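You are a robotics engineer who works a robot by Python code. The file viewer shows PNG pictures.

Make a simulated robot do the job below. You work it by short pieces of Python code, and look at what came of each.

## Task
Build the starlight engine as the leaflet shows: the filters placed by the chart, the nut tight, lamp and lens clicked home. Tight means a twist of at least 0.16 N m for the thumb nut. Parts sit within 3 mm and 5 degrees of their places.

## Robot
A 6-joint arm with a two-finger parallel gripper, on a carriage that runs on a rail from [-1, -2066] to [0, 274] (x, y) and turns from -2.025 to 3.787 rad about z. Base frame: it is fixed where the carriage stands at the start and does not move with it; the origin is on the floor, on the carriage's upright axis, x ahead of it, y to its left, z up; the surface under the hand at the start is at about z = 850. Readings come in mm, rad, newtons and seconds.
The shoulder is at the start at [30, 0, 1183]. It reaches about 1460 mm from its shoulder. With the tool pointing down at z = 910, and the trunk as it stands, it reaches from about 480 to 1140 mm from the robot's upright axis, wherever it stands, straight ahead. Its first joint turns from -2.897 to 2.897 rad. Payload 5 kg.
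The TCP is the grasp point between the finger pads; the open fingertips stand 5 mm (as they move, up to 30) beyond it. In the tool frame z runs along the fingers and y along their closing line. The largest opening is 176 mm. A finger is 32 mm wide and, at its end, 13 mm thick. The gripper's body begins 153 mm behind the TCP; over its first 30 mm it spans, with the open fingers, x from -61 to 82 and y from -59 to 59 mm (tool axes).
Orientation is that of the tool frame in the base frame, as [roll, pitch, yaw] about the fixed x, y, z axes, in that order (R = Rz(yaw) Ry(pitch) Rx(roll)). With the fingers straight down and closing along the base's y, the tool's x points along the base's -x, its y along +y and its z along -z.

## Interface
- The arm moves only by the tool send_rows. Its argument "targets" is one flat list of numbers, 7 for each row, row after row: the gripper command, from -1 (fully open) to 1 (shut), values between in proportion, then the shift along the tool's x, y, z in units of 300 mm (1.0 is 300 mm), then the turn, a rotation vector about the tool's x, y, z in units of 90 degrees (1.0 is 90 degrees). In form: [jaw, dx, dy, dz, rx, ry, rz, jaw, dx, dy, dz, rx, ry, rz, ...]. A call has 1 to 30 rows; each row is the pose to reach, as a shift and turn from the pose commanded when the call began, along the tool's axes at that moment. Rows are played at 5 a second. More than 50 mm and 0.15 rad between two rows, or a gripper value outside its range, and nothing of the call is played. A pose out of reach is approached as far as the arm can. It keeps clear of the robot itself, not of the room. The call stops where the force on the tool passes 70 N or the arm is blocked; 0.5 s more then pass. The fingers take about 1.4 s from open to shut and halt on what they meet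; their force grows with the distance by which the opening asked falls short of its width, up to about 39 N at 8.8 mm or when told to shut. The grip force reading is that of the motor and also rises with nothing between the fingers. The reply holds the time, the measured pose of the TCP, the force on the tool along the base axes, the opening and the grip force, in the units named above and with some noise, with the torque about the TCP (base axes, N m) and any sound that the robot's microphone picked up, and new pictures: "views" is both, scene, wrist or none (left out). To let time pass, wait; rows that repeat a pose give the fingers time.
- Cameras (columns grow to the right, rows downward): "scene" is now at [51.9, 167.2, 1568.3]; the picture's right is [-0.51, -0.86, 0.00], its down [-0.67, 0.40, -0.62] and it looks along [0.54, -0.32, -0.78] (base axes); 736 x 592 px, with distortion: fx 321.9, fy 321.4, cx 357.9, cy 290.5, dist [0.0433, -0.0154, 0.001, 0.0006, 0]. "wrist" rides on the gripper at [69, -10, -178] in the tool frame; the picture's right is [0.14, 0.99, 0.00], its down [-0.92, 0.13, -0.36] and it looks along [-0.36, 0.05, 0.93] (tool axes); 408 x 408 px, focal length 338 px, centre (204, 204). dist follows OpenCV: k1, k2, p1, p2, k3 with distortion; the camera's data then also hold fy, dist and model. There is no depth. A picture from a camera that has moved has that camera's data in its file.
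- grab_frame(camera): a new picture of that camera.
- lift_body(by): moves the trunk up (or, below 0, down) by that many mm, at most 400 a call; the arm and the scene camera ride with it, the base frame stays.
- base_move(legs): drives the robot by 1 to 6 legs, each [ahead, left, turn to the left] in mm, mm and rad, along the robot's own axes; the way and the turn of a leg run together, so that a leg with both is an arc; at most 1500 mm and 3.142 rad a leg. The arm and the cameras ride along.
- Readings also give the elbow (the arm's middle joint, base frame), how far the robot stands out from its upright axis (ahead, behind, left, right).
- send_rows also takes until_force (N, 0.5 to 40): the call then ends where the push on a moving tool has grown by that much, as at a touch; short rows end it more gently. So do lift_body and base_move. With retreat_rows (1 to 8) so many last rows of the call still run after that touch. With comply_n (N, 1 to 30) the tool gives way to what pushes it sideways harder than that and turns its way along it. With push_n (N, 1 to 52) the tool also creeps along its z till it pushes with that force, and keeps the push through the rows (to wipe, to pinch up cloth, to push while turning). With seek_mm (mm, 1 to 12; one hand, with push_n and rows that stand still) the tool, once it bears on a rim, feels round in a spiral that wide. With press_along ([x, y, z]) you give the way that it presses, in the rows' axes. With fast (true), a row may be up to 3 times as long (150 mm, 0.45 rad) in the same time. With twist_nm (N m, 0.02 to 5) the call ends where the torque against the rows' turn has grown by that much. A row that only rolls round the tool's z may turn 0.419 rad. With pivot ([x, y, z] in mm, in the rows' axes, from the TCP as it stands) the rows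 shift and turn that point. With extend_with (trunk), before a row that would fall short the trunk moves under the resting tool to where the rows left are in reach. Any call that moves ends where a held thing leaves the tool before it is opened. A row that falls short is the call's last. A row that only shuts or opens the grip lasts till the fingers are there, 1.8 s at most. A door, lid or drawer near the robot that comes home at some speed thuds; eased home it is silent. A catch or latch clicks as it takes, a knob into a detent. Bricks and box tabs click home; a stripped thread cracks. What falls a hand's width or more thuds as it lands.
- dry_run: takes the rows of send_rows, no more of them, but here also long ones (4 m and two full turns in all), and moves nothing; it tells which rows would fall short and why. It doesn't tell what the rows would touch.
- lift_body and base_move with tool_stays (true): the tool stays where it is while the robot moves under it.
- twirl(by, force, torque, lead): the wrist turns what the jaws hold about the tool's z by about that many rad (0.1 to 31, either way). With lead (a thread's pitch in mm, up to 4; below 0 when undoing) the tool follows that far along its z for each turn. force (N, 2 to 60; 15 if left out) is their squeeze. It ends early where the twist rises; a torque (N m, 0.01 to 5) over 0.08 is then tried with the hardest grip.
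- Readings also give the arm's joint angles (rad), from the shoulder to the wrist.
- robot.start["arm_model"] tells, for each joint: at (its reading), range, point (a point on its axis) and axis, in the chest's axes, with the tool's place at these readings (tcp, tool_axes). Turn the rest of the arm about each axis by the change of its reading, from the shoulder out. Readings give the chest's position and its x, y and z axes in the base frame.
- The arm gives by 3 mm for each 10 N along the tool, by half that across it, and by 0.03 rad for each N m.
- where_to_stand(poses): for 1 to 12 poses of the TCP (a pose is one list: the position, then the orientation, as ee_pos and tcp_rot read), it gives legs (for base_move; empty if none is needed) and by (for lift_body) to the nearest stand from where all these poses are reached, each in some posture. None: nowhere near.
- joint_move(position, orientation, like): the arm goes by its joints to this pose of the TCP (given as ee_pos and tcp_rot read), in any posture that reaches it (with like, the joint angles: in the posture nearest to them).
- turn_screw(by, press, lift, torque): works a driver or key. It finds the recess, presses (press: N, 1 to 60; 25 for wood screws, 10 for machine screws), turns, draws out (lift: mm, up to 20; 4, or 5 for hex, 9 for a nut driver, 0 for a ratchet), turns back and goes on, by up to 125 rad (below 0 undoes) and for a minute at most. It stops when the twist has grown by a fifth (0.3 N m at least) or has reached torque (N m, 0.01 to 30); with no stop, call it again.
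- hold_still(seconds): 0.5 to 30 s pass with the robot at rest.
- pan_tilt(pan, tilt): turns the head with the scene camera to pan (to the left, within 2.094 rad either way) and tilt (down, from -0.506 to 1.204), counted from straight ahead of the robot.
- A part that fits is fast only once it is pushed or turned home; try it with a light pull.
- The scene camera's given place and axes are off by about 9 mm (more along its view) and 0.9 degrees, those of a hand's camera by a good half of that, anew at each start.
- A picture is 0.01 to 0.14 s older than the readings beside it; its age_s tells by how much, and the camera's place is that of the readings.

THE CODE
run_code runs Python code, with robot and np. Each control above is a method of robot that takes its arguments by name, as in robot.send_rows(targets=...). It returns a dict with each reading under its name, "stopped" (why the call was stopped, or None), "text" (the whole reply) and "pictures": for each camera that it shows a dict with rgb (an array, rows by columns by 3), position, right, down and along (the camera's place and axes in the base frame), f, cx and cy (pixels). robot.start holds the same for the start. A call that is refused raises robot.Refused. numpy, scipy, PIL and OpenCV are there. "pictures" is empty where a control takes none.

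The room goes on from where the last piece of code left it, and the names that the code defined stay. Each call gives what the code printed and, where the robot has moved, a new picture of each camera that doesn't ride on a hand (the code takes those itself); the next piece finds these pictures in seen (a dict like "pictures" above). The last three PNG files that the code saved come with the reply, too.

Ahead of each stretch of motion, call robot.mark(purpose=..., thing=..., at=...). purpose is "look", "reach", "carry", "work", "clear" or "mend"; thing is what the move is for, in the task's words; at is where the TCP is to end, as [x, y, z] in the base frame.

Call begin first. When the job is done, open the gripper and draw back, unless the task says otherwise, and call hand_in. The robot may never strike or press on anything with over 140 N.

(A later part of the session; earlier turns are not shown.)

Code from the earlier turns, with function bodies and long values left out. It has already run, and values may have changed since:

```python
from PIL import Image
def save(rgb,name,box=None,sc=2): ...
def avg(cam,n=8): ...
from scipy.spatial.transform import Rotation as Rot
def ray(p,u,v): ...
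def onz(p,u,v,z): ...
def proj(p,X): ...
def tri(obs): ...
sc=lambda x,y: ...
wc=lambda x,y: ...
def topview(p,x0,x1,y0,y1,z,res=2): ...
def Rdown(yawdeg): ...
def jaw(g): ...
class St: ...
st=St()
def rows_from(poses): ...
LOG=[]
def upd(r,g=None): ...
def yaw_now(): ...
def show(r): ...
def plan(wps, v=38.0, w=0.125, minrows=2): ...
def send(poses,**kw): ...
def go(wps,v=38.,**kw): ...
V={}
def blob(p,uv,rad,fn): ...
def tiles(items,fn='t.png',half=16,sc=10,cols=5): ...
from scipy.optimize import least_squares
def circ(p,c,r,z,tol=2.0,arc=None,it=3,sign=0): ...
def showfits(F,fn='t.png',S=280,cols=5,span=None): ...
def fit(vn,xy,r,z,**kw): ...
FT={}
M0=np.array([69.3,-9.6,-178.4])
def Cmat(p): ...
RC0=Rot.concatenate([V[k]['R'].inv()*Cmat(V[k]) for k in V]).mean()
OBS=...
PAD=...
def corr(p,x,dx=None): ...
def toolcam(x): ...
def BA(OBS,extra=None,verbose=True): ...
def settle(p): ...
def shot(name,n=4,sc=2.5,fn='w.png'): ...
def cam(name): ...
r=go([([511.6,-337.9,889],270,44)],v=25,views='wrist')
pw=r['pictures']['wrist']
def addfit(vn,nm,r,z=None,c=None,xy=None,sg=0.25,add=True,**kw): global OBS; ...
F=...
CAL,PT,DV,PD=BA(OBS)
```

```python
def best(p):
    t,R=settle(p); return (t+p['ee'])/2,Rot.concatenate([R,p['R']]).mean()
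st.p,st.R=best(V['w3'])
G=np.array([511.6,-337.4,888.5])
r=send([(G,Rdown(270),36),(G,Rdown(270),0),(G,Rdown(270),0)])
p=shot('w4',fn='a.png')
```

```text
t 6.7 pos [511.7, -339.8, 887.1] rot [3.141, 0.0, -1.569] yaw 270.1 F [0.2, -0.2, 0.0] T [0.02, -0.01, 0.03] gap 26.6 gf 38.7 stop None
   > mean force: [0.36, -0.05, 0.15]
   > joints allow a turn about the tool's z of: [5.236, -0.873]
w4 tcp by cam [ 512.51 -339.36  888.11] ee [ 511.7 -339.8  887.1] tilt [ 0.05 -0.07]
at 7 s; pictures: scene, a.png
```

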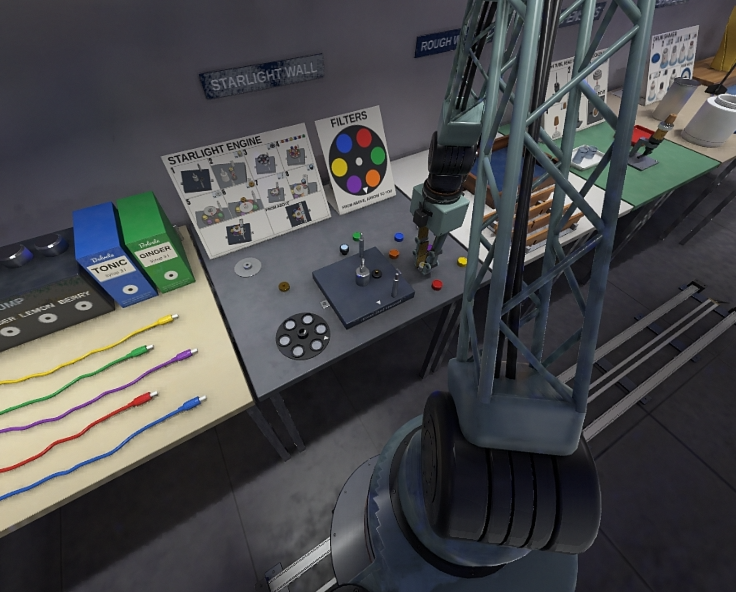

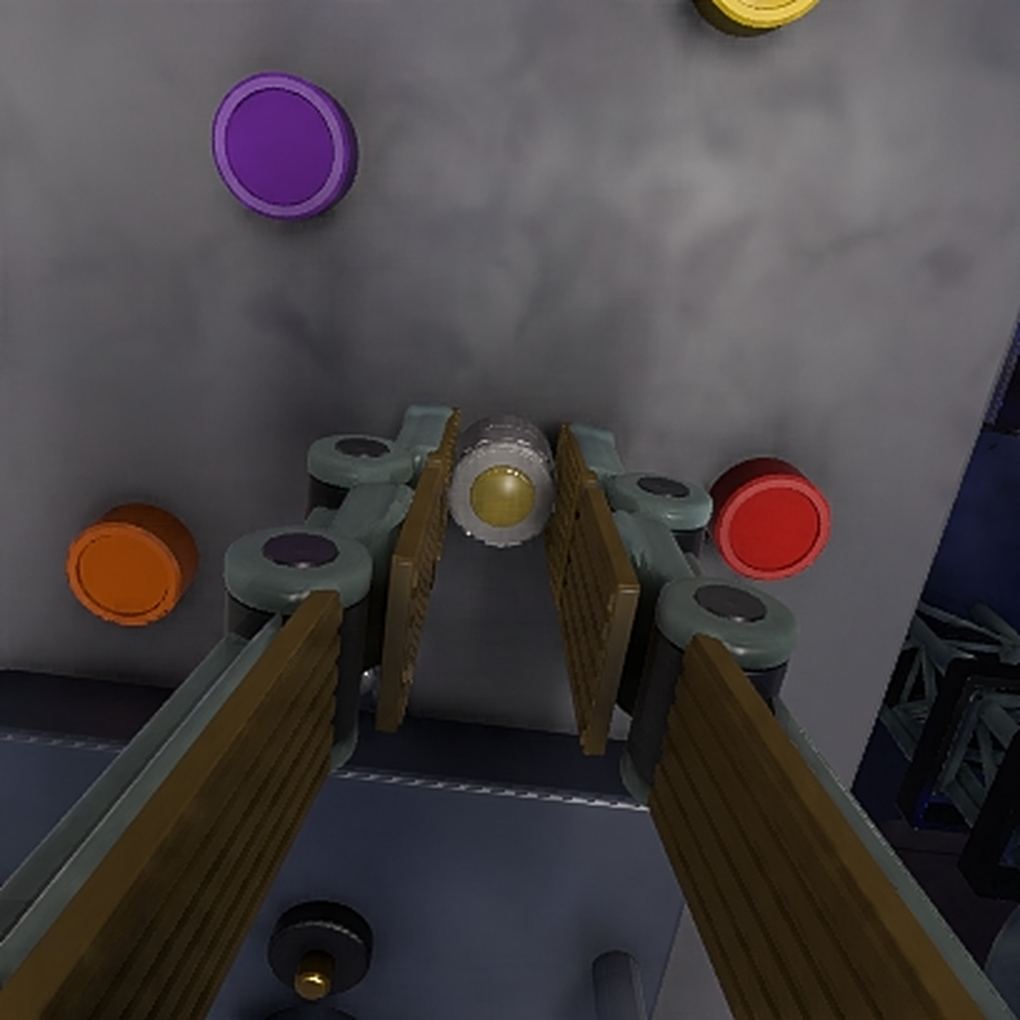

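```python
cp=np.array([680.2,-144.6,1170.2]);cR=Rdown(180)
calls=[((np.array([679.8,-144.1,1170.3]),Rot.from_euler('xyz',[3.141,0,-3.141])),([575,-255,1075],235),'w1'),
((np.array([573.0,-254.5,1075.4]),Rot.from_euler('xyz',[-3.14,0.001,-2.185])),([513,-338,975],270),'w2'),
(settle(V['w2']),([511.6,-337.9,889],270),'w3'),(best(V['w3']),(G,270),'w4')]
print('w0',V['w0']['ee']-cp,settle(V['w0'])[0]-cp)
V['w0']['cmd']=(cp.copy(),cR)
for (p0,R0),(t,y),vn in calls:
    d=R0.inv().apply(np.array(t)-p0);dR=R0.inv()*Rdown(y)
    cp=cp+cR.apply(d);cR=cR*dR;V[vn]['cmd']=(cp.copy(),cR)
    t2,R2=settle(V[vn])
    print(vn,cp,'ee',V[vn]['ee']-cp,'cam',t2-cp,'rot',np.degrees((V[vn]['R']*cR.inv()).as_rotvec()),np.degrees((R2*cR.inv()).as_rotvec()), 'cmdtilt',np.degrees((cR*Rdown(y).inv()).as_rotvec()))
F=[addfit('w4','purple',12.1,z=865,xy=(279,146),sign=1,tol=0.8),addfit('w4','orange',12.1,z=865,xy=(124,573),sign=1,tol=0.8),addfit('w4','red',12.1,z=865,xy=(773,526),sign=1,tol=0.8),addfit('w4','lampheld',8,z=875.4,xy=(502,497),tol=1.,add=False)]
OBS=[o for o in OBS if o[:2]!=('w3','orange')]
OBS.append(('w4','pin',*wc(312.5,985),0.7))
showfits(F)
```

```text
w0 [-0.4  0.5  0.1] [-0.92  0.94  0.45]
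w1 [ 575.33 -255.49 1074.97] ee [-2.33  0.99  0.43] cam [-3.05  1.13  1.53] rot [ 0.03 -0.11 -0.16] [ 0.08 -0.08 -0.11] cmdtilt [-0.03 -0.   -0.03]
w2 [ 515.38 -339.21  974.72] ee [-2.38 -0.69  1.18] cam [-1.63  1.13 -0.07] rot [0.2  0.04 0.17] [0.21 0.02 0.13] cmdtilt [-0.03  0.11  0.16]
w3 [ 513.26 -339.35  889.07] ee [-0.36 -0.15  0.63] cam [-1.2   1.52  1.48] rot [ 0.21  0.06 -0.05] [ 0.25  0.05 -0.23] cmdtilt [-0.21 -0.02 -0.13]
w4 [ 512.38 -338.09  887.44] ee [-0.68 -1.71 -0.34] cam [ 0.13 -1.26  0.66] rot [ 0.23  0.09 -0.04] [ 0.16 -0.    0.07] cmdtilt [-0.23 -0.05  0.14]
at 7 s; pictures: t.png
```

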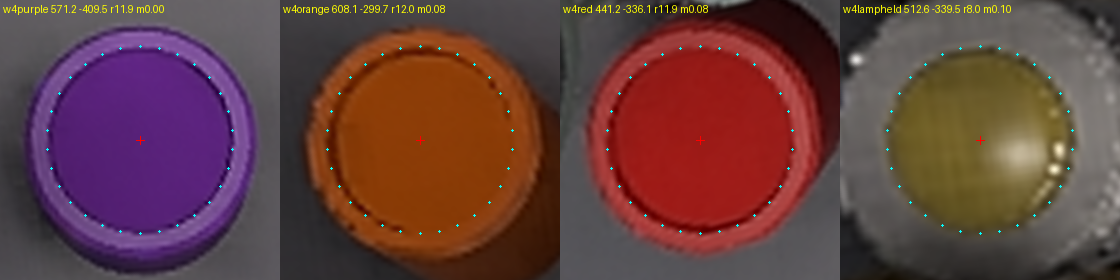

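```python
import inspect
def BA(OBS,extra=None,verbose=True,fixed=None):
    names=[n for n in dict.fromkeys(o[1] for o in OBS) if sum(o[1]==n for o in OBS)>1]
    O=[o for o in OBS if o[1] in names];views=list(dict.fromkeys(o[0] for o in O))
    X0=np.array([PT[n] if n in PT else tri([(cam(o[0]),o[2],o[3]) for o in O if o[1]==n])[0] for n in names])
    nv=len(views);npad=len(PAD)
    byv={v:(np.array([names.index(o[1]) for o in O if o[0]==v]),np.array([o[2:5] for o in O if o[0]==v])) for v in views}
    off={v:V[v]['ee']-settle(V[v])[0] for v in views}
    def unpack(x): return x[:6],x[6:6+6*nv].reshape(nv,6),x[6+6*nv:6+6*nv+3*len(names)].reshape(-1,3),x[6+6*nv+3*len(names):]
    def res(x,rep=False):
        c,dv,X,pd=unpack(x);R=[]
        for i,v in enumerate(views):
            idx,o=byv[v];e=proj(corr(V[v],c,dv[i]),X[idx])-o[:,:2];R+=list((e/o[:,2:]).ravel())
            R+=list((dv[i,:3]-off[v]*0.4)/0.75)+list(dv[i,3:]/0.001)
            if rep:
                for j in range(len(idx)):
                    if np.abs(e[j]).max()>2*o[j,2]: print('  res',v,names[idx[j]],e[j])
        tc=toolcam(c)
        for i,(g,uv) in enumerate(PAD):
            h=g/2+pd[1];Pp=np.array([[pd[0],-h,pd[2+i]],[-pd[0],-h,pd[2+i]],[pd[0],h,pd[2+i]],[-pd[0],h,pd[2+i]]])
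            R+=list((proj(tc,Pp)-np.array(uv)).ravel()/0.7)
        R+=[(pd[0]-15.5)/1.5,pd[1]/0.4,(pd[2]-5)/0.7,(pd[4]-30.3)/0.7]
        zf=[X[names.index(n),2] for n in names if n in('blue','orange','red','purple','green','yellow')]
        R+=list((np.array(zf)-np.mean(zf))/0.15)
        if extra: R+=list(extra(dict(zip(names,X))))
        R+=list(c[:3]/3.5)+list(c[3:]/0.007)
        return np.array(R)
    x0=np.concatenate([CAL,np.concatenate([DV.get(v,np.zeros(6)) for v in views]),X0.ravel(),PD])
    s=least_squares(res,x0,x_scale='jac',loss='soft_l1',f_scale=2.0,max_nfev=30)
    c,dv,X,pd=unpack(s.x)
    sd=np.sqrt(np.diag(np.linalg.inv(s.jac.T@s.jac)))
    if verbose:
        res(s.x,True);print('cost %.1f'%s.cost,'cam',c[:3],np.degrees(c[3:]),'sd',sd[:3],np.degrees(sd[3:6]));print('pad',pd)
        for i,v in list(enumerate(views))[-4:]:print('  ',v,dv[i,:3],np.degrees(dv[i,3:]))
        for i,n in enumerate(names):print(n,X[i],sd[6+6*nv+3*i:9+6*nv+3*i])
    return c,dict(zip(names,X)),dict(zip(views,dv)),pd
CAL,PT,DV,PD=BA(OBS)
def vtcp(vn):
    # TCP pose of a view, after its adjustment
    return settle(corr(V[vn],np.zeros(6),DV.get(vn)))
print(vtcp('w4')[0])
# from now on track the commanded pose
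def send(poses,**kw):
    r=robot.send_rows(targets=rows_from(poses),**kw); st.r=r; st.g=poses[-1][2];LOG.append(r['text'])
    st.mp=np.array(r['ee_pos'],float);st.mR=Rot.from_euler('xyz',r['tcp_rot'])
    if r['stopped'] or any(k in kw for k in('push_n','comply_n')): st.p,st.R=st.mp,st.mR
    else: st.p,st.R=np.array(poses[-1][0],float),poses[-1][1]
    show(r); return r
def shot(name,n=4,sc=2.5,fn='w.png'):
    p=avg('wrist',n); p['ee']=st.mp.copy(); p['R']=st.mR; p['gap']=st.r['finger_gap'];p['cmd']=(st.p.copy(),st.R); V[name]=p
    t,R=settle(p)
    print(name,'cmd',st.p,'cam-cmd',t-st.p,'ee-cmd',st.mp-st.p,'rot cam',np.degrees((R*st.R.inv()).as_rotvec()),'ee',np.degrees((st.mR*st.R.inv()).as_rotvec()))
    if fn: save(p['rgb'],fn,sc=sc)
    return p
st.p=vtcp('w4')[0];st.R=Rdown(270.1)
robot.mark(purpose="carry",thing="lamp",at=[545.6,-193.7,922])
r=go([([513,-328,935],270,0),([535,-245,972],270,0),([545.6,-193.7,972],270,0)],v=32)
p=shot('w5')
```

```text
cost 14.0 cam [ 0.83 -1.55  0.46] [-0.28  0.31  0.19] sd [0.75 0.62 0.99] [0.15 0.19 0.11]
pad [15.56  0.25  4.61 27.87 30.64]
   w1 [ 0.62  0.55 -0.35] [ 0.02 -0.02 -0.  ]
   w2 [-0.15 -0.81  0.57] [ 0.   -0.   -0.01]
   w3 [ 0.31 -2.07 -0.68] [-0.03 -0.    0.03]
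   w4 [-0.75  0.48  0.01] [ 0.01  0.01 -0.  ]
blue [ 665.01 -357.4   864.36] [0.63 0.65 1.58]
orange [ 607.35 -298.43  864.33] [0.53 0.65 1.57]
red [ 440.13 -335.15  864.33] [0.7  0.67 1.58]
purple [ 570.71 -408.47  864.33] [0.49 0.57 1.59]
lens [ 694.51 -169.    877.86] [1.13 1.09 2.91]
FL [648.81 -36.87 876.48] [1.08 1.7  3.13]
FR [ 648.58 -254.11  877.63] [0.89 0.95 2.13]
pin [ 545.43 -194.21  894.29] [0.57 0.86 1.46]
postfar [ 633.1  -193.45  966.77] [0.73 0.81 1.96]
postnear [ 456.7  -192.86  966.84] [0.76 1.31 1.8 ]
arrow [ 458.54 -145.54  878.42] [1.05 2.01 2.86]
nut [653.57  48.66 864.42] [1.23 2.4  3.61]
lamp [ 511.59 -337.72  873.88] [0.46 0.61 1.63]
[ 511.73 -338.84  888.13]
t 8.8 pos [544.7, -193.7, 970.1] rot [3.14, -0.002, -1.567] yaw 270.0 F [0.2, 0.1, -0.3] T [0.03, -0.02, 0.0] gap 26.6 gf 38.7 stop None
   > joints allow a turn about the tool's z of: [4.887, -1.047]
w5 cmd [ 545.6 -193.7  972. ] cam-cmd [-1.7   2.08 -0.61] ee-cmd [-0.9  0.  -1.9] rot cam [-0.02  0.09  0.26] ee [-0.11  0.09  0.22]
at 9 s; pictures: scene, w.png
```

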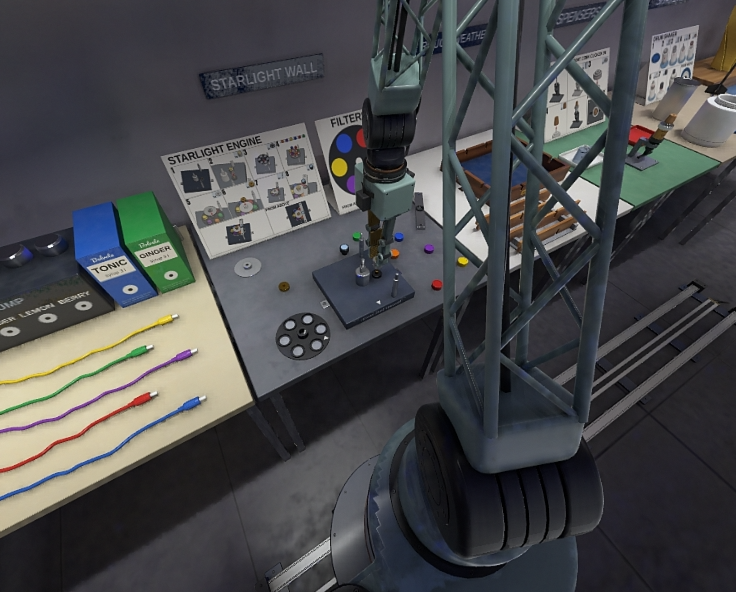

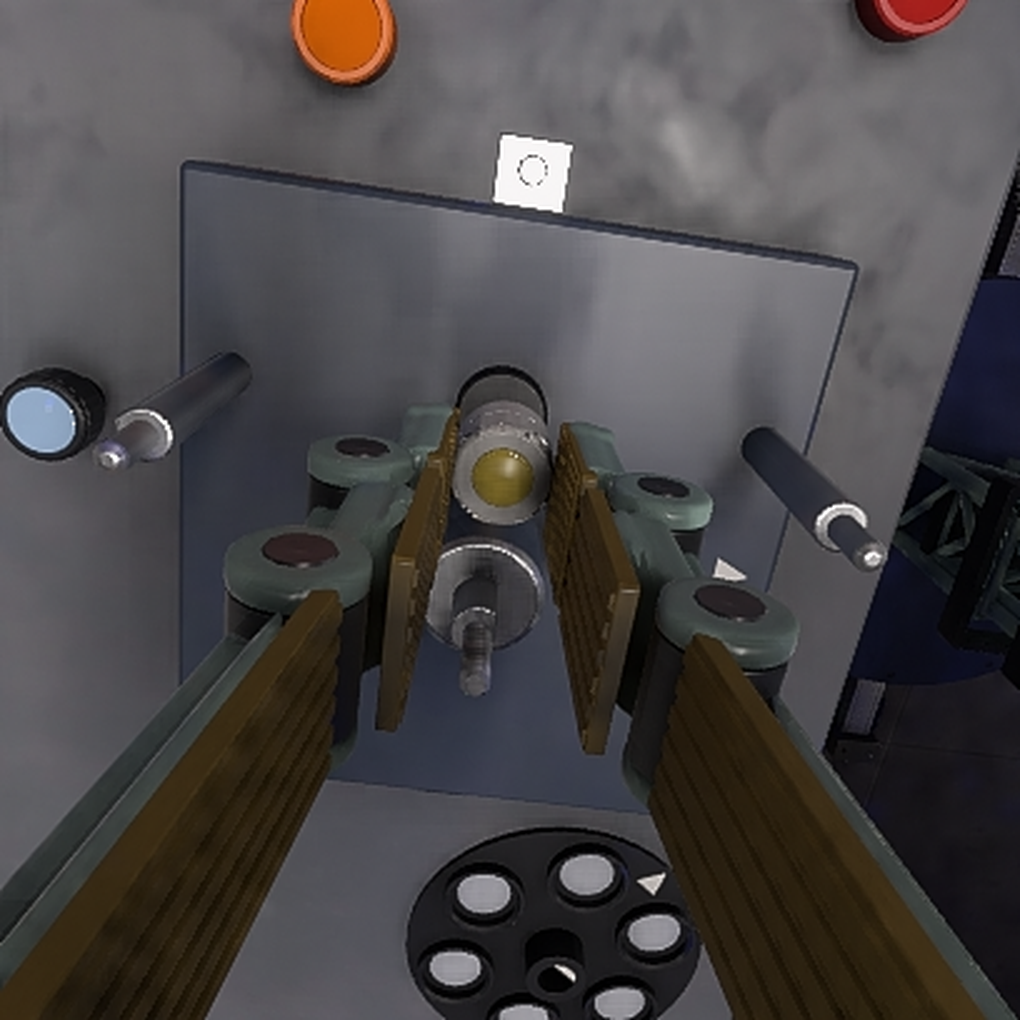

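```python
a=V['w4']['rgb'][140:235,160:245];b=V['w5']['rgb'][140:235,160:245]
g=lambda x:(255*(x/255.)**0.7).astype(np.uint8)
save(np.hstack([g(a),g(b)]),'a.png',sc=9)
tc=toolcam(CAL)
def toolview(vn):
    q=dict(toolcam(CAL));q['rgb']=V[vn]['rgb'];return q
F=[]
for vn,xy in [('w4',(502,497)),('w5',(502,477))]:
    q=toolview(vn);f=circ(q,onz(q,*wc(*xy),14),7.8,14,tol=1.2);print(f['c'],f['r'],f['uv']);F.append((vn,f))
showfits(F)
S=avg('scene',6);save(S['rgb'],'b.png',(340,215,420,305),10)
```

```text
[-0.63  0.04 14.  ] 8.018233941596694 [200.5  198.27]
[ 4.15 -0.61 14.  ] 7.549005065514268 [200.49 190.73]
at 9 s; pictures: a.png, t.png, b.png
```

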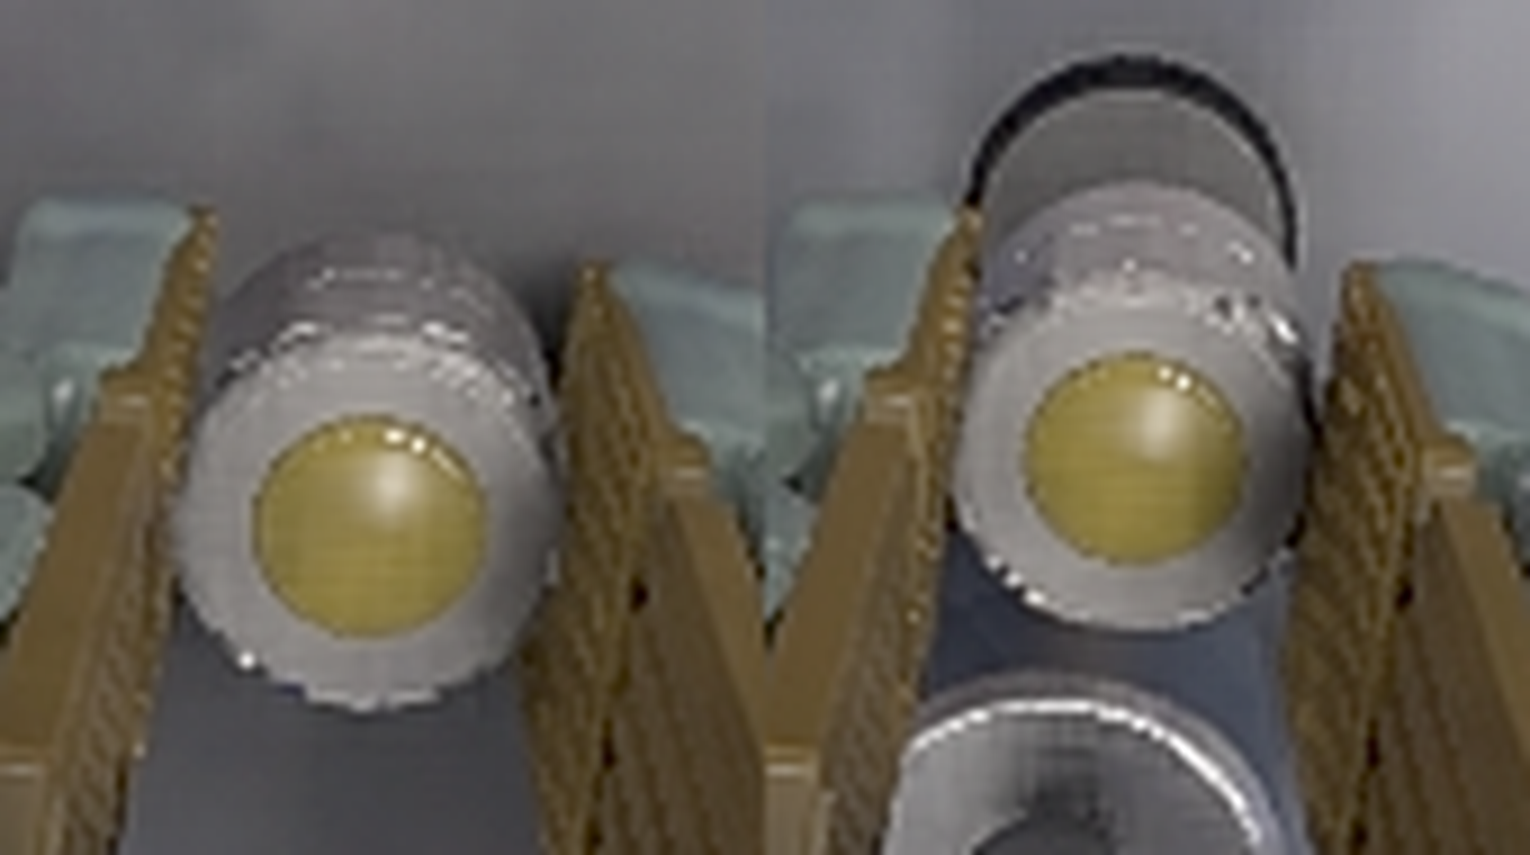

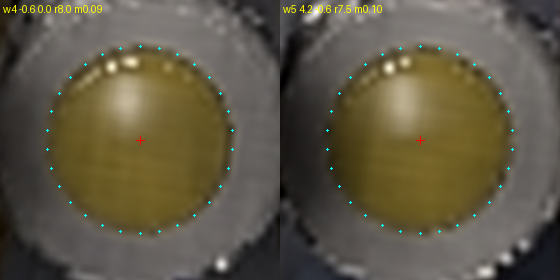

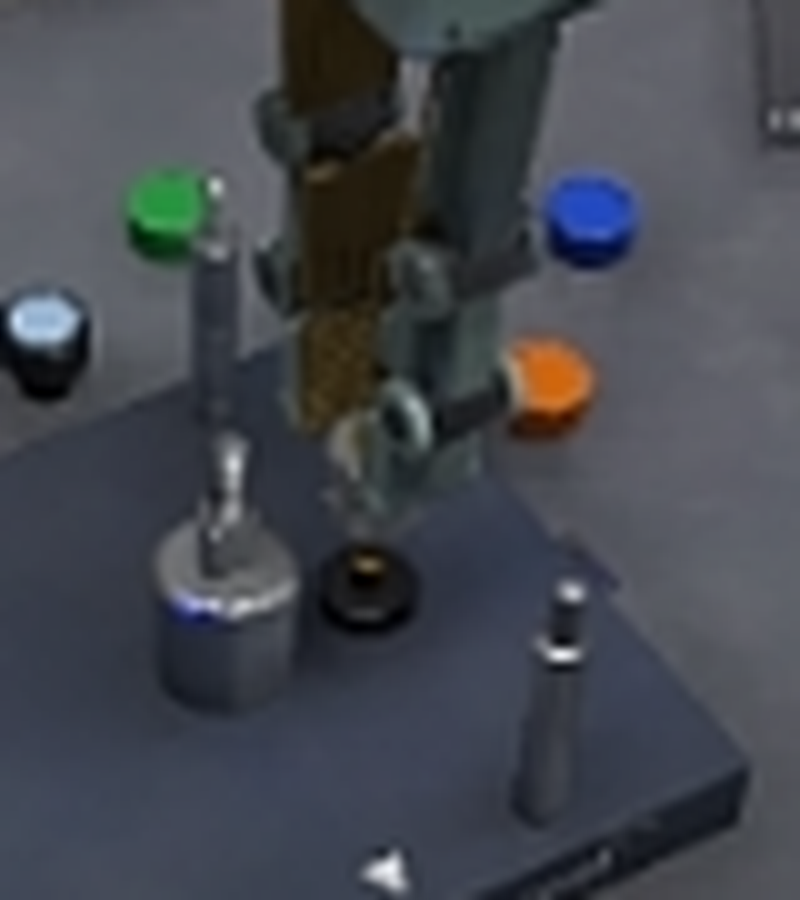

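```python
p=shot('w5b',fn=None);print(robot.grab_frame(camera='wrist')['text'])
q=toolview('w5b');f=circ(q,[0,0],8,26,tol=1.2);print(f['c'],f['r'],f['uv'])
F=[addfit('w5','orange',12.1,z=864.3,xy=(343,30),sign=1,tol=0.8),addfit('w5','lens',11,z=878,xy=(41,419),sign=-1,tol=1.2,sg=0.6)]
OBS+=[('w5','postfar',*wc(110,457),.6),('w5','postnear',*wc(870,555),.6),('w5','FR',*wc(182,165),.8)]
CAL,PT,DV,PD=BA(OBS)
F+=[addfit('w5','socktop',14,c=[545.4,-194,885],sign=-1,tol=1.5,arc=[(-140,-40)],add=False),addfit('w5','ped',20,z=915,xy=(485,594),tol=2,add=False),
    addfit('w1','socktop',14,c=[545.4,-194,885],tol=1.2,add=False),addfit('w0','socktop',14,c=[545.4,-194,885],tol=1.2,add=False),addfit('w4','socktop',14,c=[545.4,-194,885],tol=1.2,add=False)]
showfits(F,cols=4,S=330)
save(V['w5']['rgb'],'a.png',(160,200,230,290),12)
save(S['rgb'],'b.png',(390,220,480,300),10)
```

```text
w5b cmd [ 545.6 -193.7  972. ] cam-cmd [-1.7   2.08 -0.61] ee-cmd [-0.9  0.  -1.9] rot cam [-0.02  0.09  0.26] ee [-0.11  0.09  0.22]
taken
[-0.   -0.06 26.  ] 8.044786106928472 [200.53 190.71]
cost 15.6 cam [ 0.51 -1.4   0.48] [-0.24  0.39  0.19] sd [0.71 0.56 0.98] [0.13 0.17 0.1 ]
pad [15.55  0.25  4.61 27.88 30.65]
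   w2 [-0.18 -0.68  0.6 ] [ 0.01 -0.   -0.01]
   w3 [ 0.19 -2.01 -0.76] [-0.03 -0.    0.03]
   w4 [-0.88  0.55 -0.09] [0.02 0.01 0.  ]
   w5 [ 0.44 -1.21 -0.37] [-0.02 -0.   -0.01]
blue [ 665.05 -357.16  863.88] [0.59 0.6  1.5 ]
orange [ 607.27 -298.16  863.85] [0.47 0.57 1.49]
red [ 439.83 -334.97  863.86] [0.65 0.61 1.5 ]
purple [ 570.72 -408.35  863.85] [0.48 0.56 1.5 ]
lens [ 694.31 -168.47  877.62] [1.05 0.97 2.41]
FL [648.64 -36.32 875.96] [1.03 1.64 3.06]
FR [ 648.68 -253.65  877.09] [0.78 0.75 1.99]
pin [ 545.26 -193.94  893.92] [0.51 0.78 1.41]
postfar [ 633.15 -193.31  967.19] [0.68 0.73 1.71]
postnear [ 456.82 -193.46  967.45] [0.68 0.93 1.51]
arrow [ 458.22 -145.2   878.06] [0.99 1.95 2.79]
nut [653.37  49.46 863.73] [1.18 2.32 3.49]
lamp [ 511.47 -337.57  873.61] [0.44 0.56 1.58]
at 9 s; pictures: t.png, a.png, b.png
```

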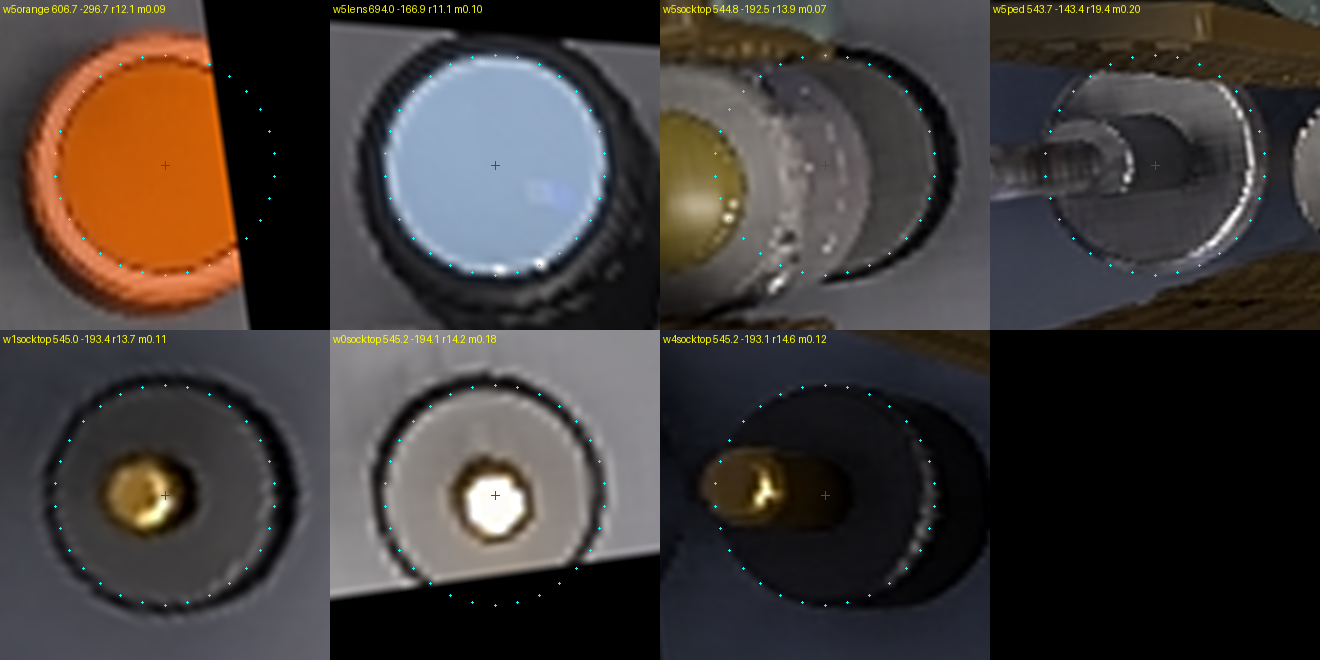

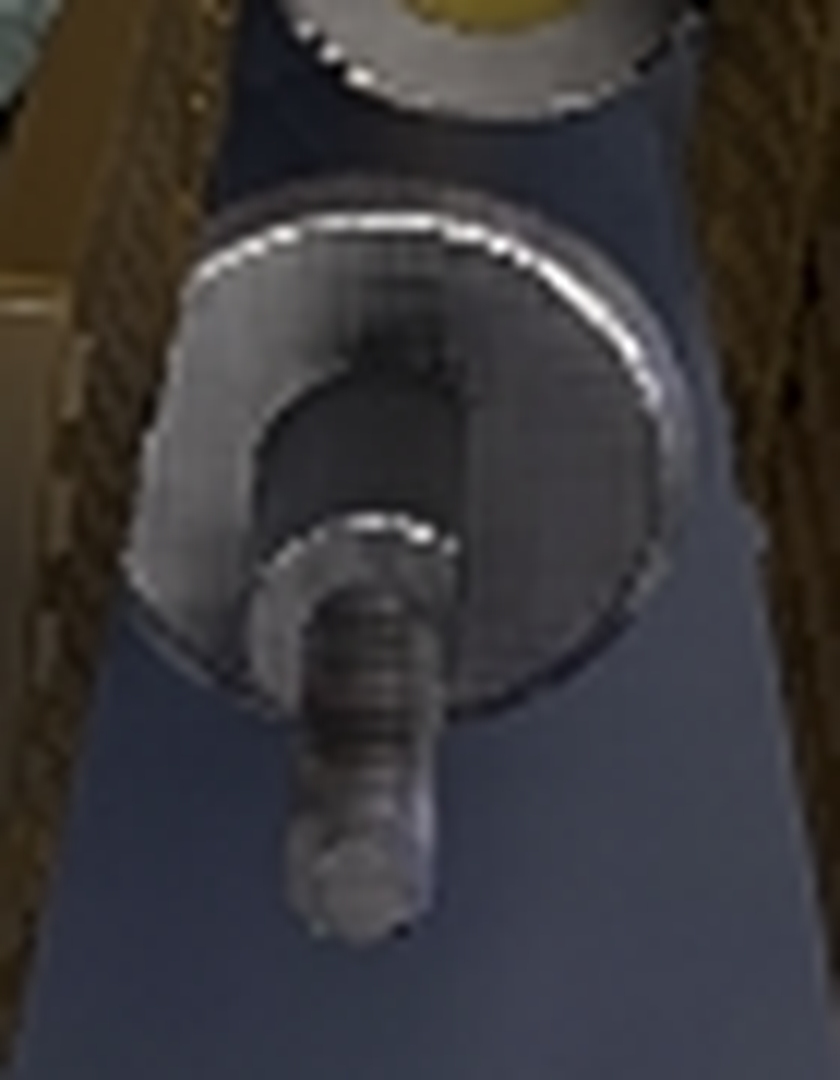

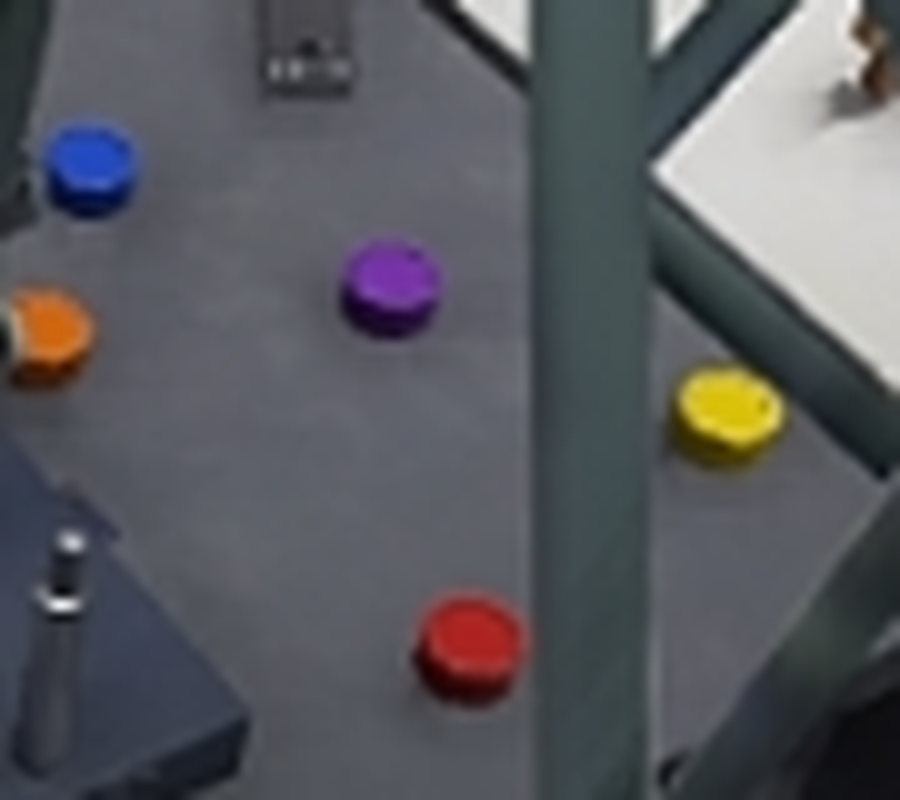

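```python
st.p=vtcp('w5')[0];st.R=Rdown(270.1);print(st.p)
SOCK=np.array([545.1,-193.5])
def down(xy,z0,z1,yaw,g,step=3.,**kw):
    n=max(1,int(np.ceil(abs(z0-z1)/step)))
    return [([*xy,z],Rdown(yaw),g) for z in np.linspace(z0,z1,n+1)[1:]]
r=send([([*SOCK,962],Rdown(270),0),([*SOCK,952],Rdown(270),0)]+down(SOCK,952,926,270,0,step=2.5),until_force=6)
p=shot('w6')
q=toolview('w6');f=circ(q,[0,0],8,26,tol=1.2);print(f['c'],f['r'],f['uv'])
```

```text
[ 544.37 -192.89  970.99]
t 11.2 pos [545.2, -194.0, 943.1] rot [-3.14, 0.0, -1.569] yaw 270.1 F [0.7, -0.8, -2.6] T [0.03, -0.04, -0.02] gap 26.6 gf 38.2 stop stopped in row 8: the force on the tool changed by as much as was asked; the commanded pose now lies on the row's line, as far along as the tool got
   > joints allow a turn about the tool's z of: [4.887, -1.047]
   > stopped in row 8: the force on the tool changed by as much as was asked; the commanded pose now lies on the row's line, as far along as the tool got
w6 cmd [ 545.2 -194.   943.1] cam-cmd [-1.11  0.41  0.27] ee-cmd [0. 0. 0.] rot cam [-0.08 -0.08  0.1 ] ee [0. 0. 0.]
[ 0.05 -0.05 26.  ] 8.052587096376456 [200.58 190.64]
at 11 s; pictures: scene, w.png
```

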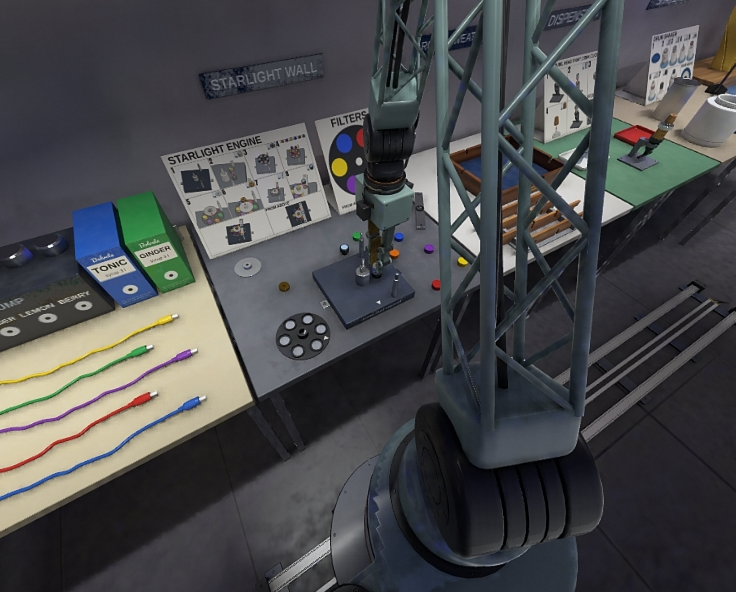

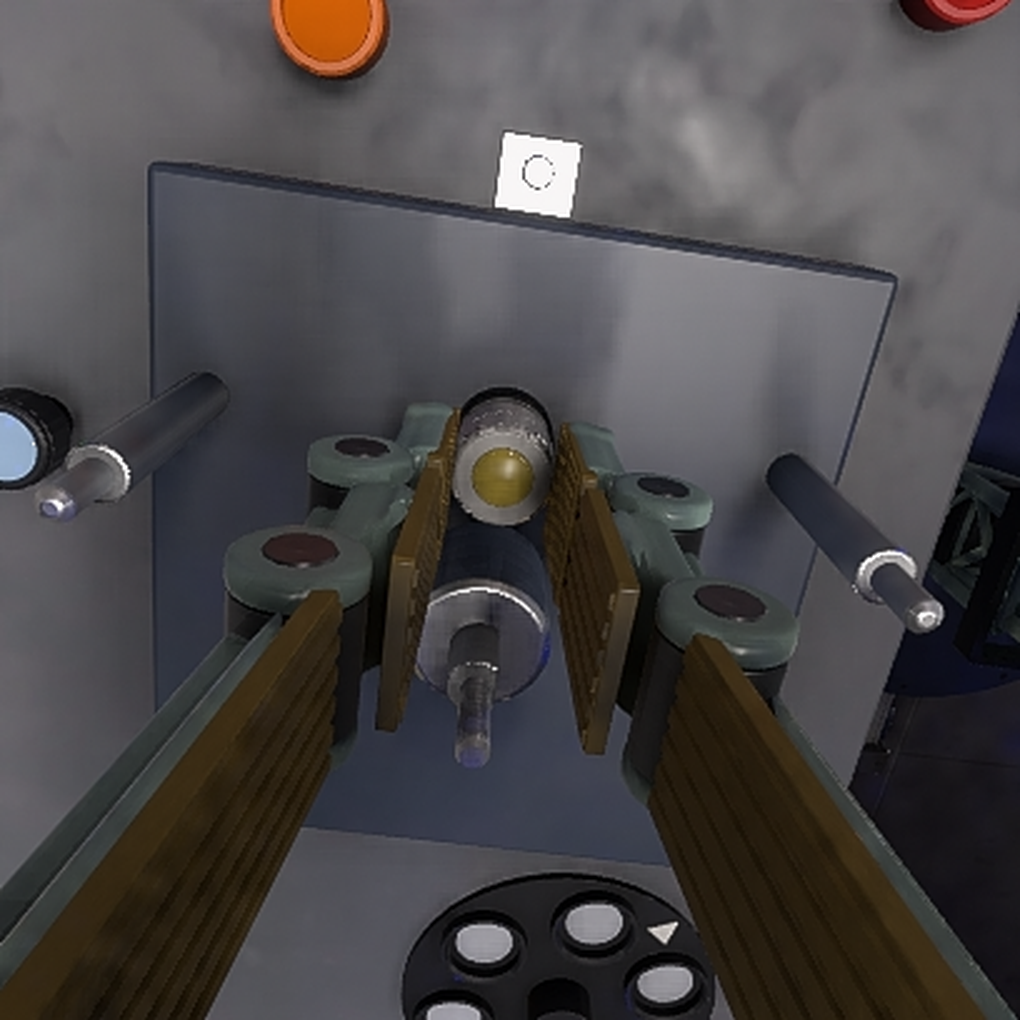

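```python
robot.mark(purpose="work",thing="lamp",at=[545.1,-193.5,930])
st.p=np.array([*SOCK,943.2]);st.R=Rdown(270)
r=send(down(SOCK,943.2,922,270,0,step=2),until_force=30)
p=shot('w7')
q=toolview('w7');f=circ(q,[0,0],8,24,tol=1.5);print(f['c'],f['r'],f['uv'])
```

```text
t 13.7 pos [545.2, -194.8, 938.7] rot [-3.138, -0.006, -1.569] yaw 270.1 F [0.1, -1.4, 1.4] T [-0.29, -0.1, 0.03] gap 26.6 gf 38.5 stop stopped in row 10: the force on the tool changed by as much as was asked; the commanded pose now lies on the row's line, as far along as the tool got
   > joints allow a turn about the tool's z of: [4.887, -1.047]
   > heard: snap
   > stopped in row 10: the force on the tool changed by as much as was asked; the commanded pose now lies on the row's line, as far along as the tool got
w7 cmd [ 545.2 -194.8  938.7] cam-cmd [-0.37  2.96  0.99] ee-cmd [0. 0. 0.] rot cam [0.02 0.08 0.02] ee [0. 0. 0.]
[ 0.74 -0.17 24.  ] 7.957562012723533 [200.54 190.65]
at 14 s; pictures: scene, w.png
```

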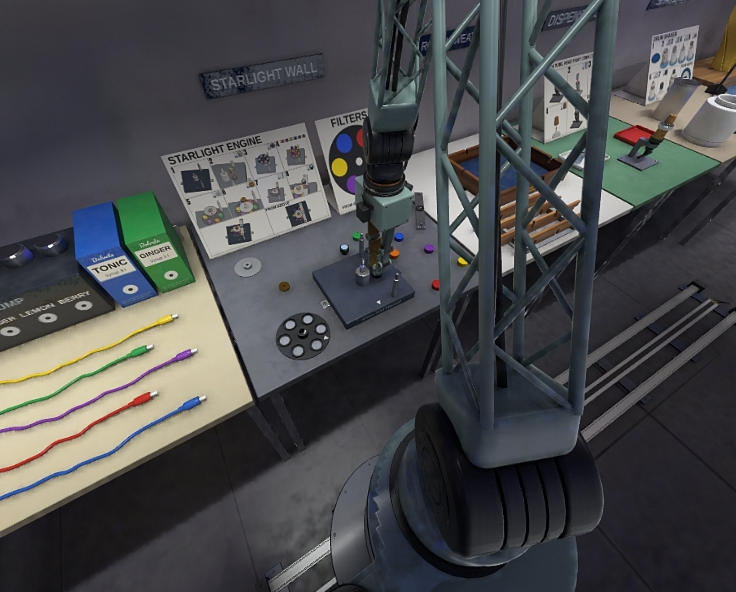

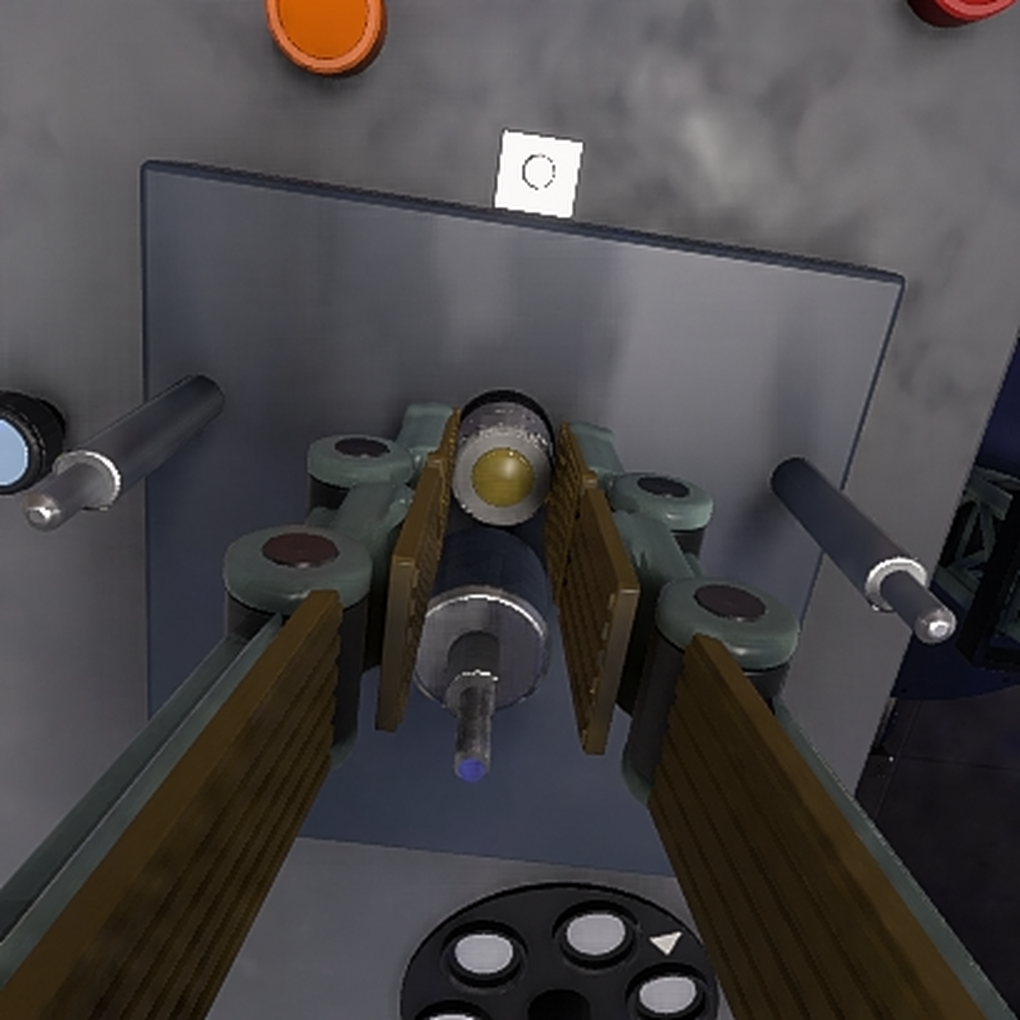

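```python
st.p=np.array([*SOCK,939.2]);st.R=Rdown(270)
r=send(down(SOCK,939.2,943.2,270,0,step=0.8),until_force=5)
p=shot('w8',fn=None)
a=V['w7']['rgb'][145:220,165:240];b=V['w8']['rgb'][145:220,165:240]
save(np.hstack([g(a),g(b)]),'a.png',sc=10)
S=avg('scene',6);save(g(S['rgb']),'b.png',(350,240,410,300),14)
```

```text
t 15.2 pos [545.2, -194.5, 938.8] rot [-3.138, -0.013, -1.567] yaw 270.2 F [-0.2, 0.3, -0.3] T [-0.01, -0.09, -0.02] gap 26.6 gf 38.8 stop stopped in row 5: the force on the tool changed by as much as was asked; the commanded pose now lies on the row's line, as far along as the tool got
   > joints allow a turn about the tool's z of: [4.887, -1.047]
   > stopped in row 5: the force on the tool changed by as much as was asked; the commanded pose now lies on the row's line, as far along as the tool got
w8 cmd [ 545.2 -194.5  938.8] cam-cmd [ 0.21  2.23 -0.71] ee-cmd [0. 0. 0.] rot cam [0.25 0.04 0.04] ee [0. 0. 0.]
at 15 s; pictures: scene, a.png, b.png
```

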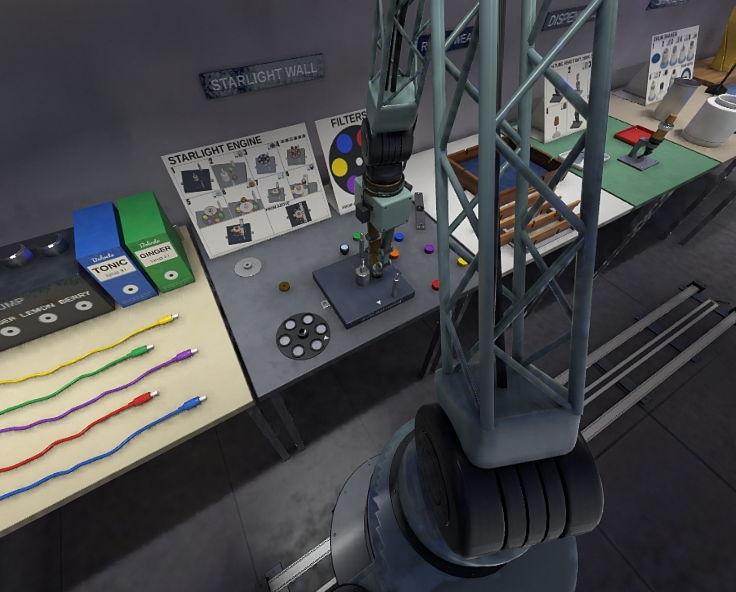

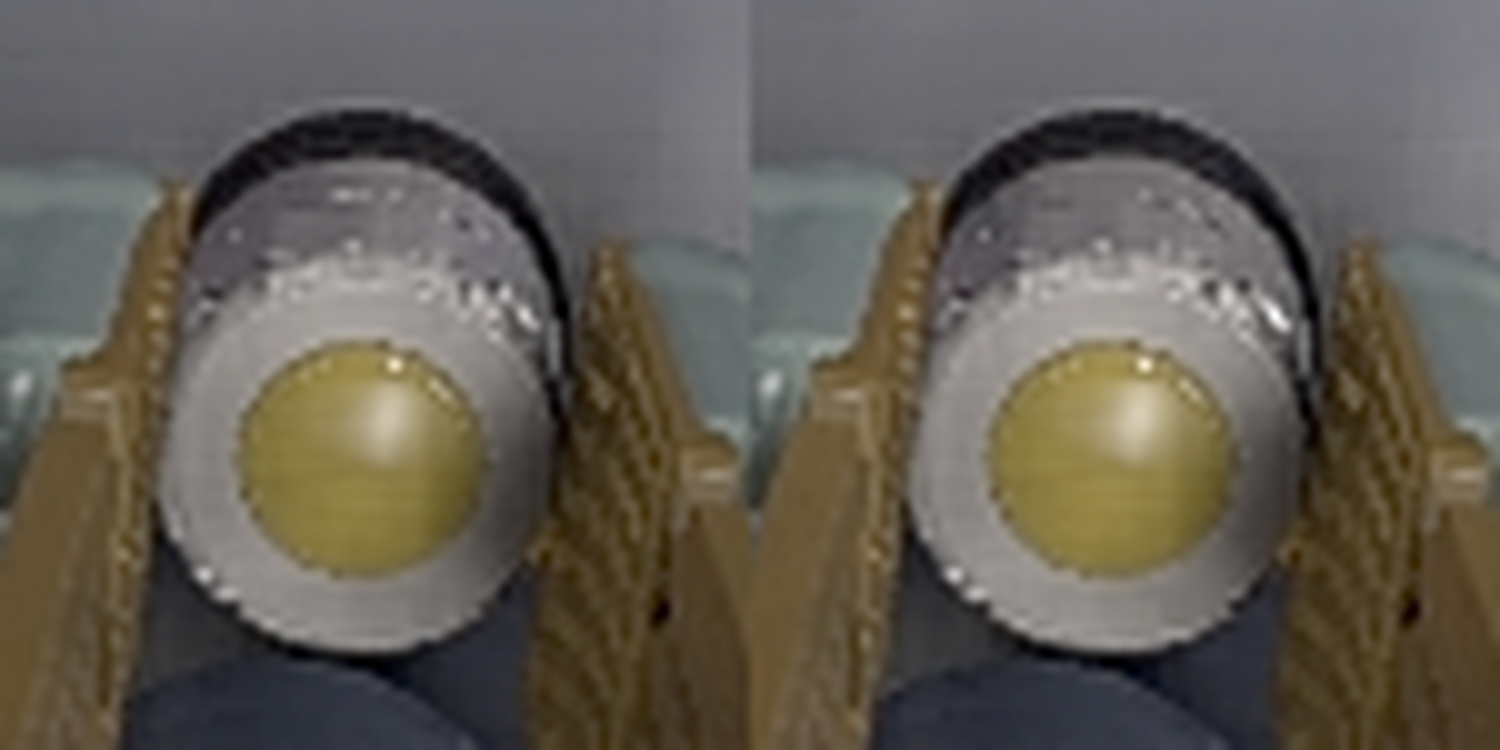

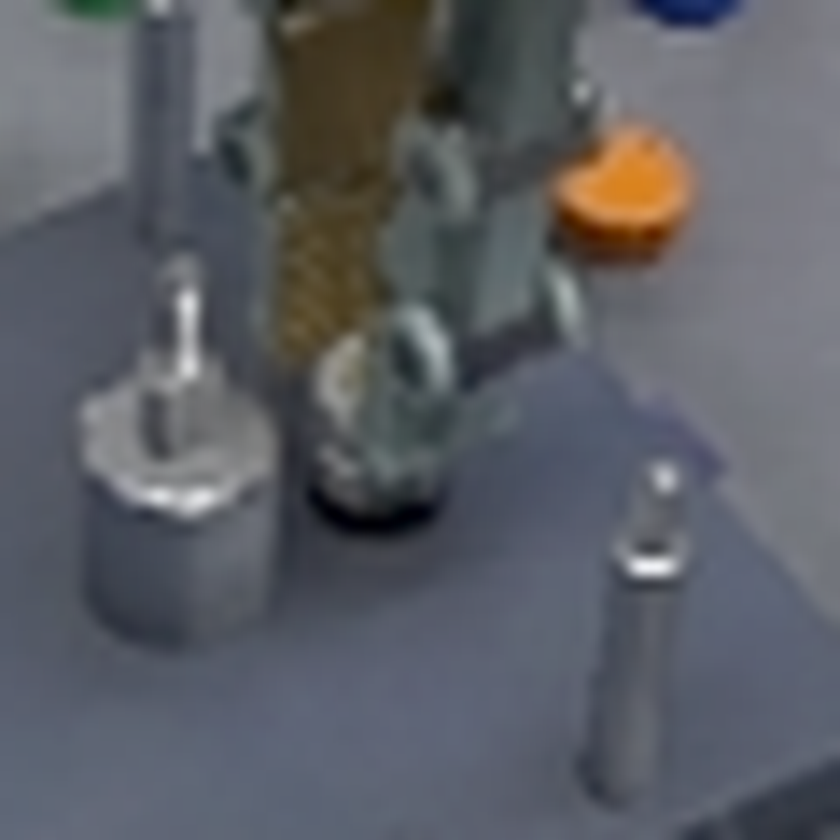

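```python
OBS+=[('w6','postfar',*wc(52,503),.7),('w6','postnear',*wc(926,614),.6),('w6','FR',*wc(149,168),.8),('w7','postfar',*wc(40,513),.7),('w7','postnear',*wc(937,626),.6),('w7','FR',*wc(142,166),.8),
      ('w5','NR',*wc(858,267),.8),('w6','NR',*wc(897,280),.8),('w7','NR',*wc(905,282),.8),('w1','NR',312.9,82.5,.8),
      ('w5','tabR',*wc(532.5,170),.4),('w6','tabR',*wc(538,172),.4),('w7','tabR',*wc(538.5,171.5),.4),('w1','tabR',*wc(544,285),.5),('w0','tabR',*wc(299,12),.7),
      ('w5','stud',*wc(474,683),.7),('w6','stud',*wc(472,753),.7),('w7','stud',*wc(471,768),.6),('w2','stud',*wc(327,1022),2.)]
F=[addfit('w6','orange',12.1,z=864,xy=(330,20),sign=1,tol=0.8),addfit('w7','orange',12.1,z=864,xy=(326,17),sign=1,tol=0.8)]
CAL,PT,DV,PD=BA(OBS)
q=toolview('w7')
for nm,(u,v),rr in [('lamp top edge',(201,170.7),14),('lamp bottom',(201.3,160.3),14),('socket foot',(201.5,155.5),15.3)]:
    o,d=ray(q,u,v)
    for z in np.arange(10,90,0.2):
        X=o+d*(z-o[2])/d[2]
        if np.hypot(*X[:2])<rr: print(nm,z,vtcp('w7')[0][2]-z);break
ims=[topview(cam(v),410,570,-10,150,856,4) for v in ['w5','w6']]
Image.fromarray(g(np.hstack(ims))).save('a.png')
```

```text
res w7 tabR [0.06 0.83]
  res w7 orange [-1.76 -3.17]
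cost 40.7 cam [ 0.22 -1.26  0.49] [-0.2   0.47  0.17] sd [0.67 0.53 0.97] [0.12 0.16 0.1 ]
pad [15.55  0.24  4.6  27.89 30.66]
   w4 [-1.07  0.58 -0.18] [0.01 0.02 0.01]
   w5 [ 0.44 -1.09 -0.2 ] [-0.01  0.   -0.02]
   w6 [0.75 0.11 0.21] [-0.    0.   -0.01]
   w7 [ 0.19 -1.77 -0.72] [-0.02 -0.02  0.02]
blue [ 665.03 -356.97  863.48] [0.55 0.56 1.42]
orange [ 607.08 -297.93  863.44] [0.42 0.49 1.41]
red [ 439.5  -334.87  863.46] [0.6  0.55 1.42]
purple [ 570.67 -408.27  863.44] [0.47 0.54 1.43]
lens [ 694.13 -168.28  877.65] [1.01 0.9  2.35]
FL [648.37 -35.97 875.56] [0.97 1.59 3.02]
FR [ 648.72 -253.59  877.26] [0.71 0.61 1.89]
pin [ 545.03 -193.79  893.62] [0.45 0.7  1.36]
postfar [ 633.09 -193.3   967.57] [0.62 0.67 1.52]
postnear [ 456.64 -193.27  967.26] [0.64 0.75 1.38]
arrow [ 457.89 -145.03  877.85] [0.94 1.89 2.74]
nut [653.06  50.03 863.15] [1.12 2.26 3.42]
lamp [ 511.31 -337.5   873.43] [0.41 0.51 1.53]
NR [ 441.81 -253.55  878.39] [1.77 0.65 4.14]
tabR [ 545.03 -267.41  853.53] [0.41 0.52 3.01]
stud [ 544.26 -134.21  951.39] [0.53 3.54 4.73]
lamp top edge 23.399999999999952 915.5382072082803
lamp bottom 49.399999999999864 889.5382072082804
socket foot 58.19999999999983 880.7382072082804
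at 15 s; pictures: a.png
```

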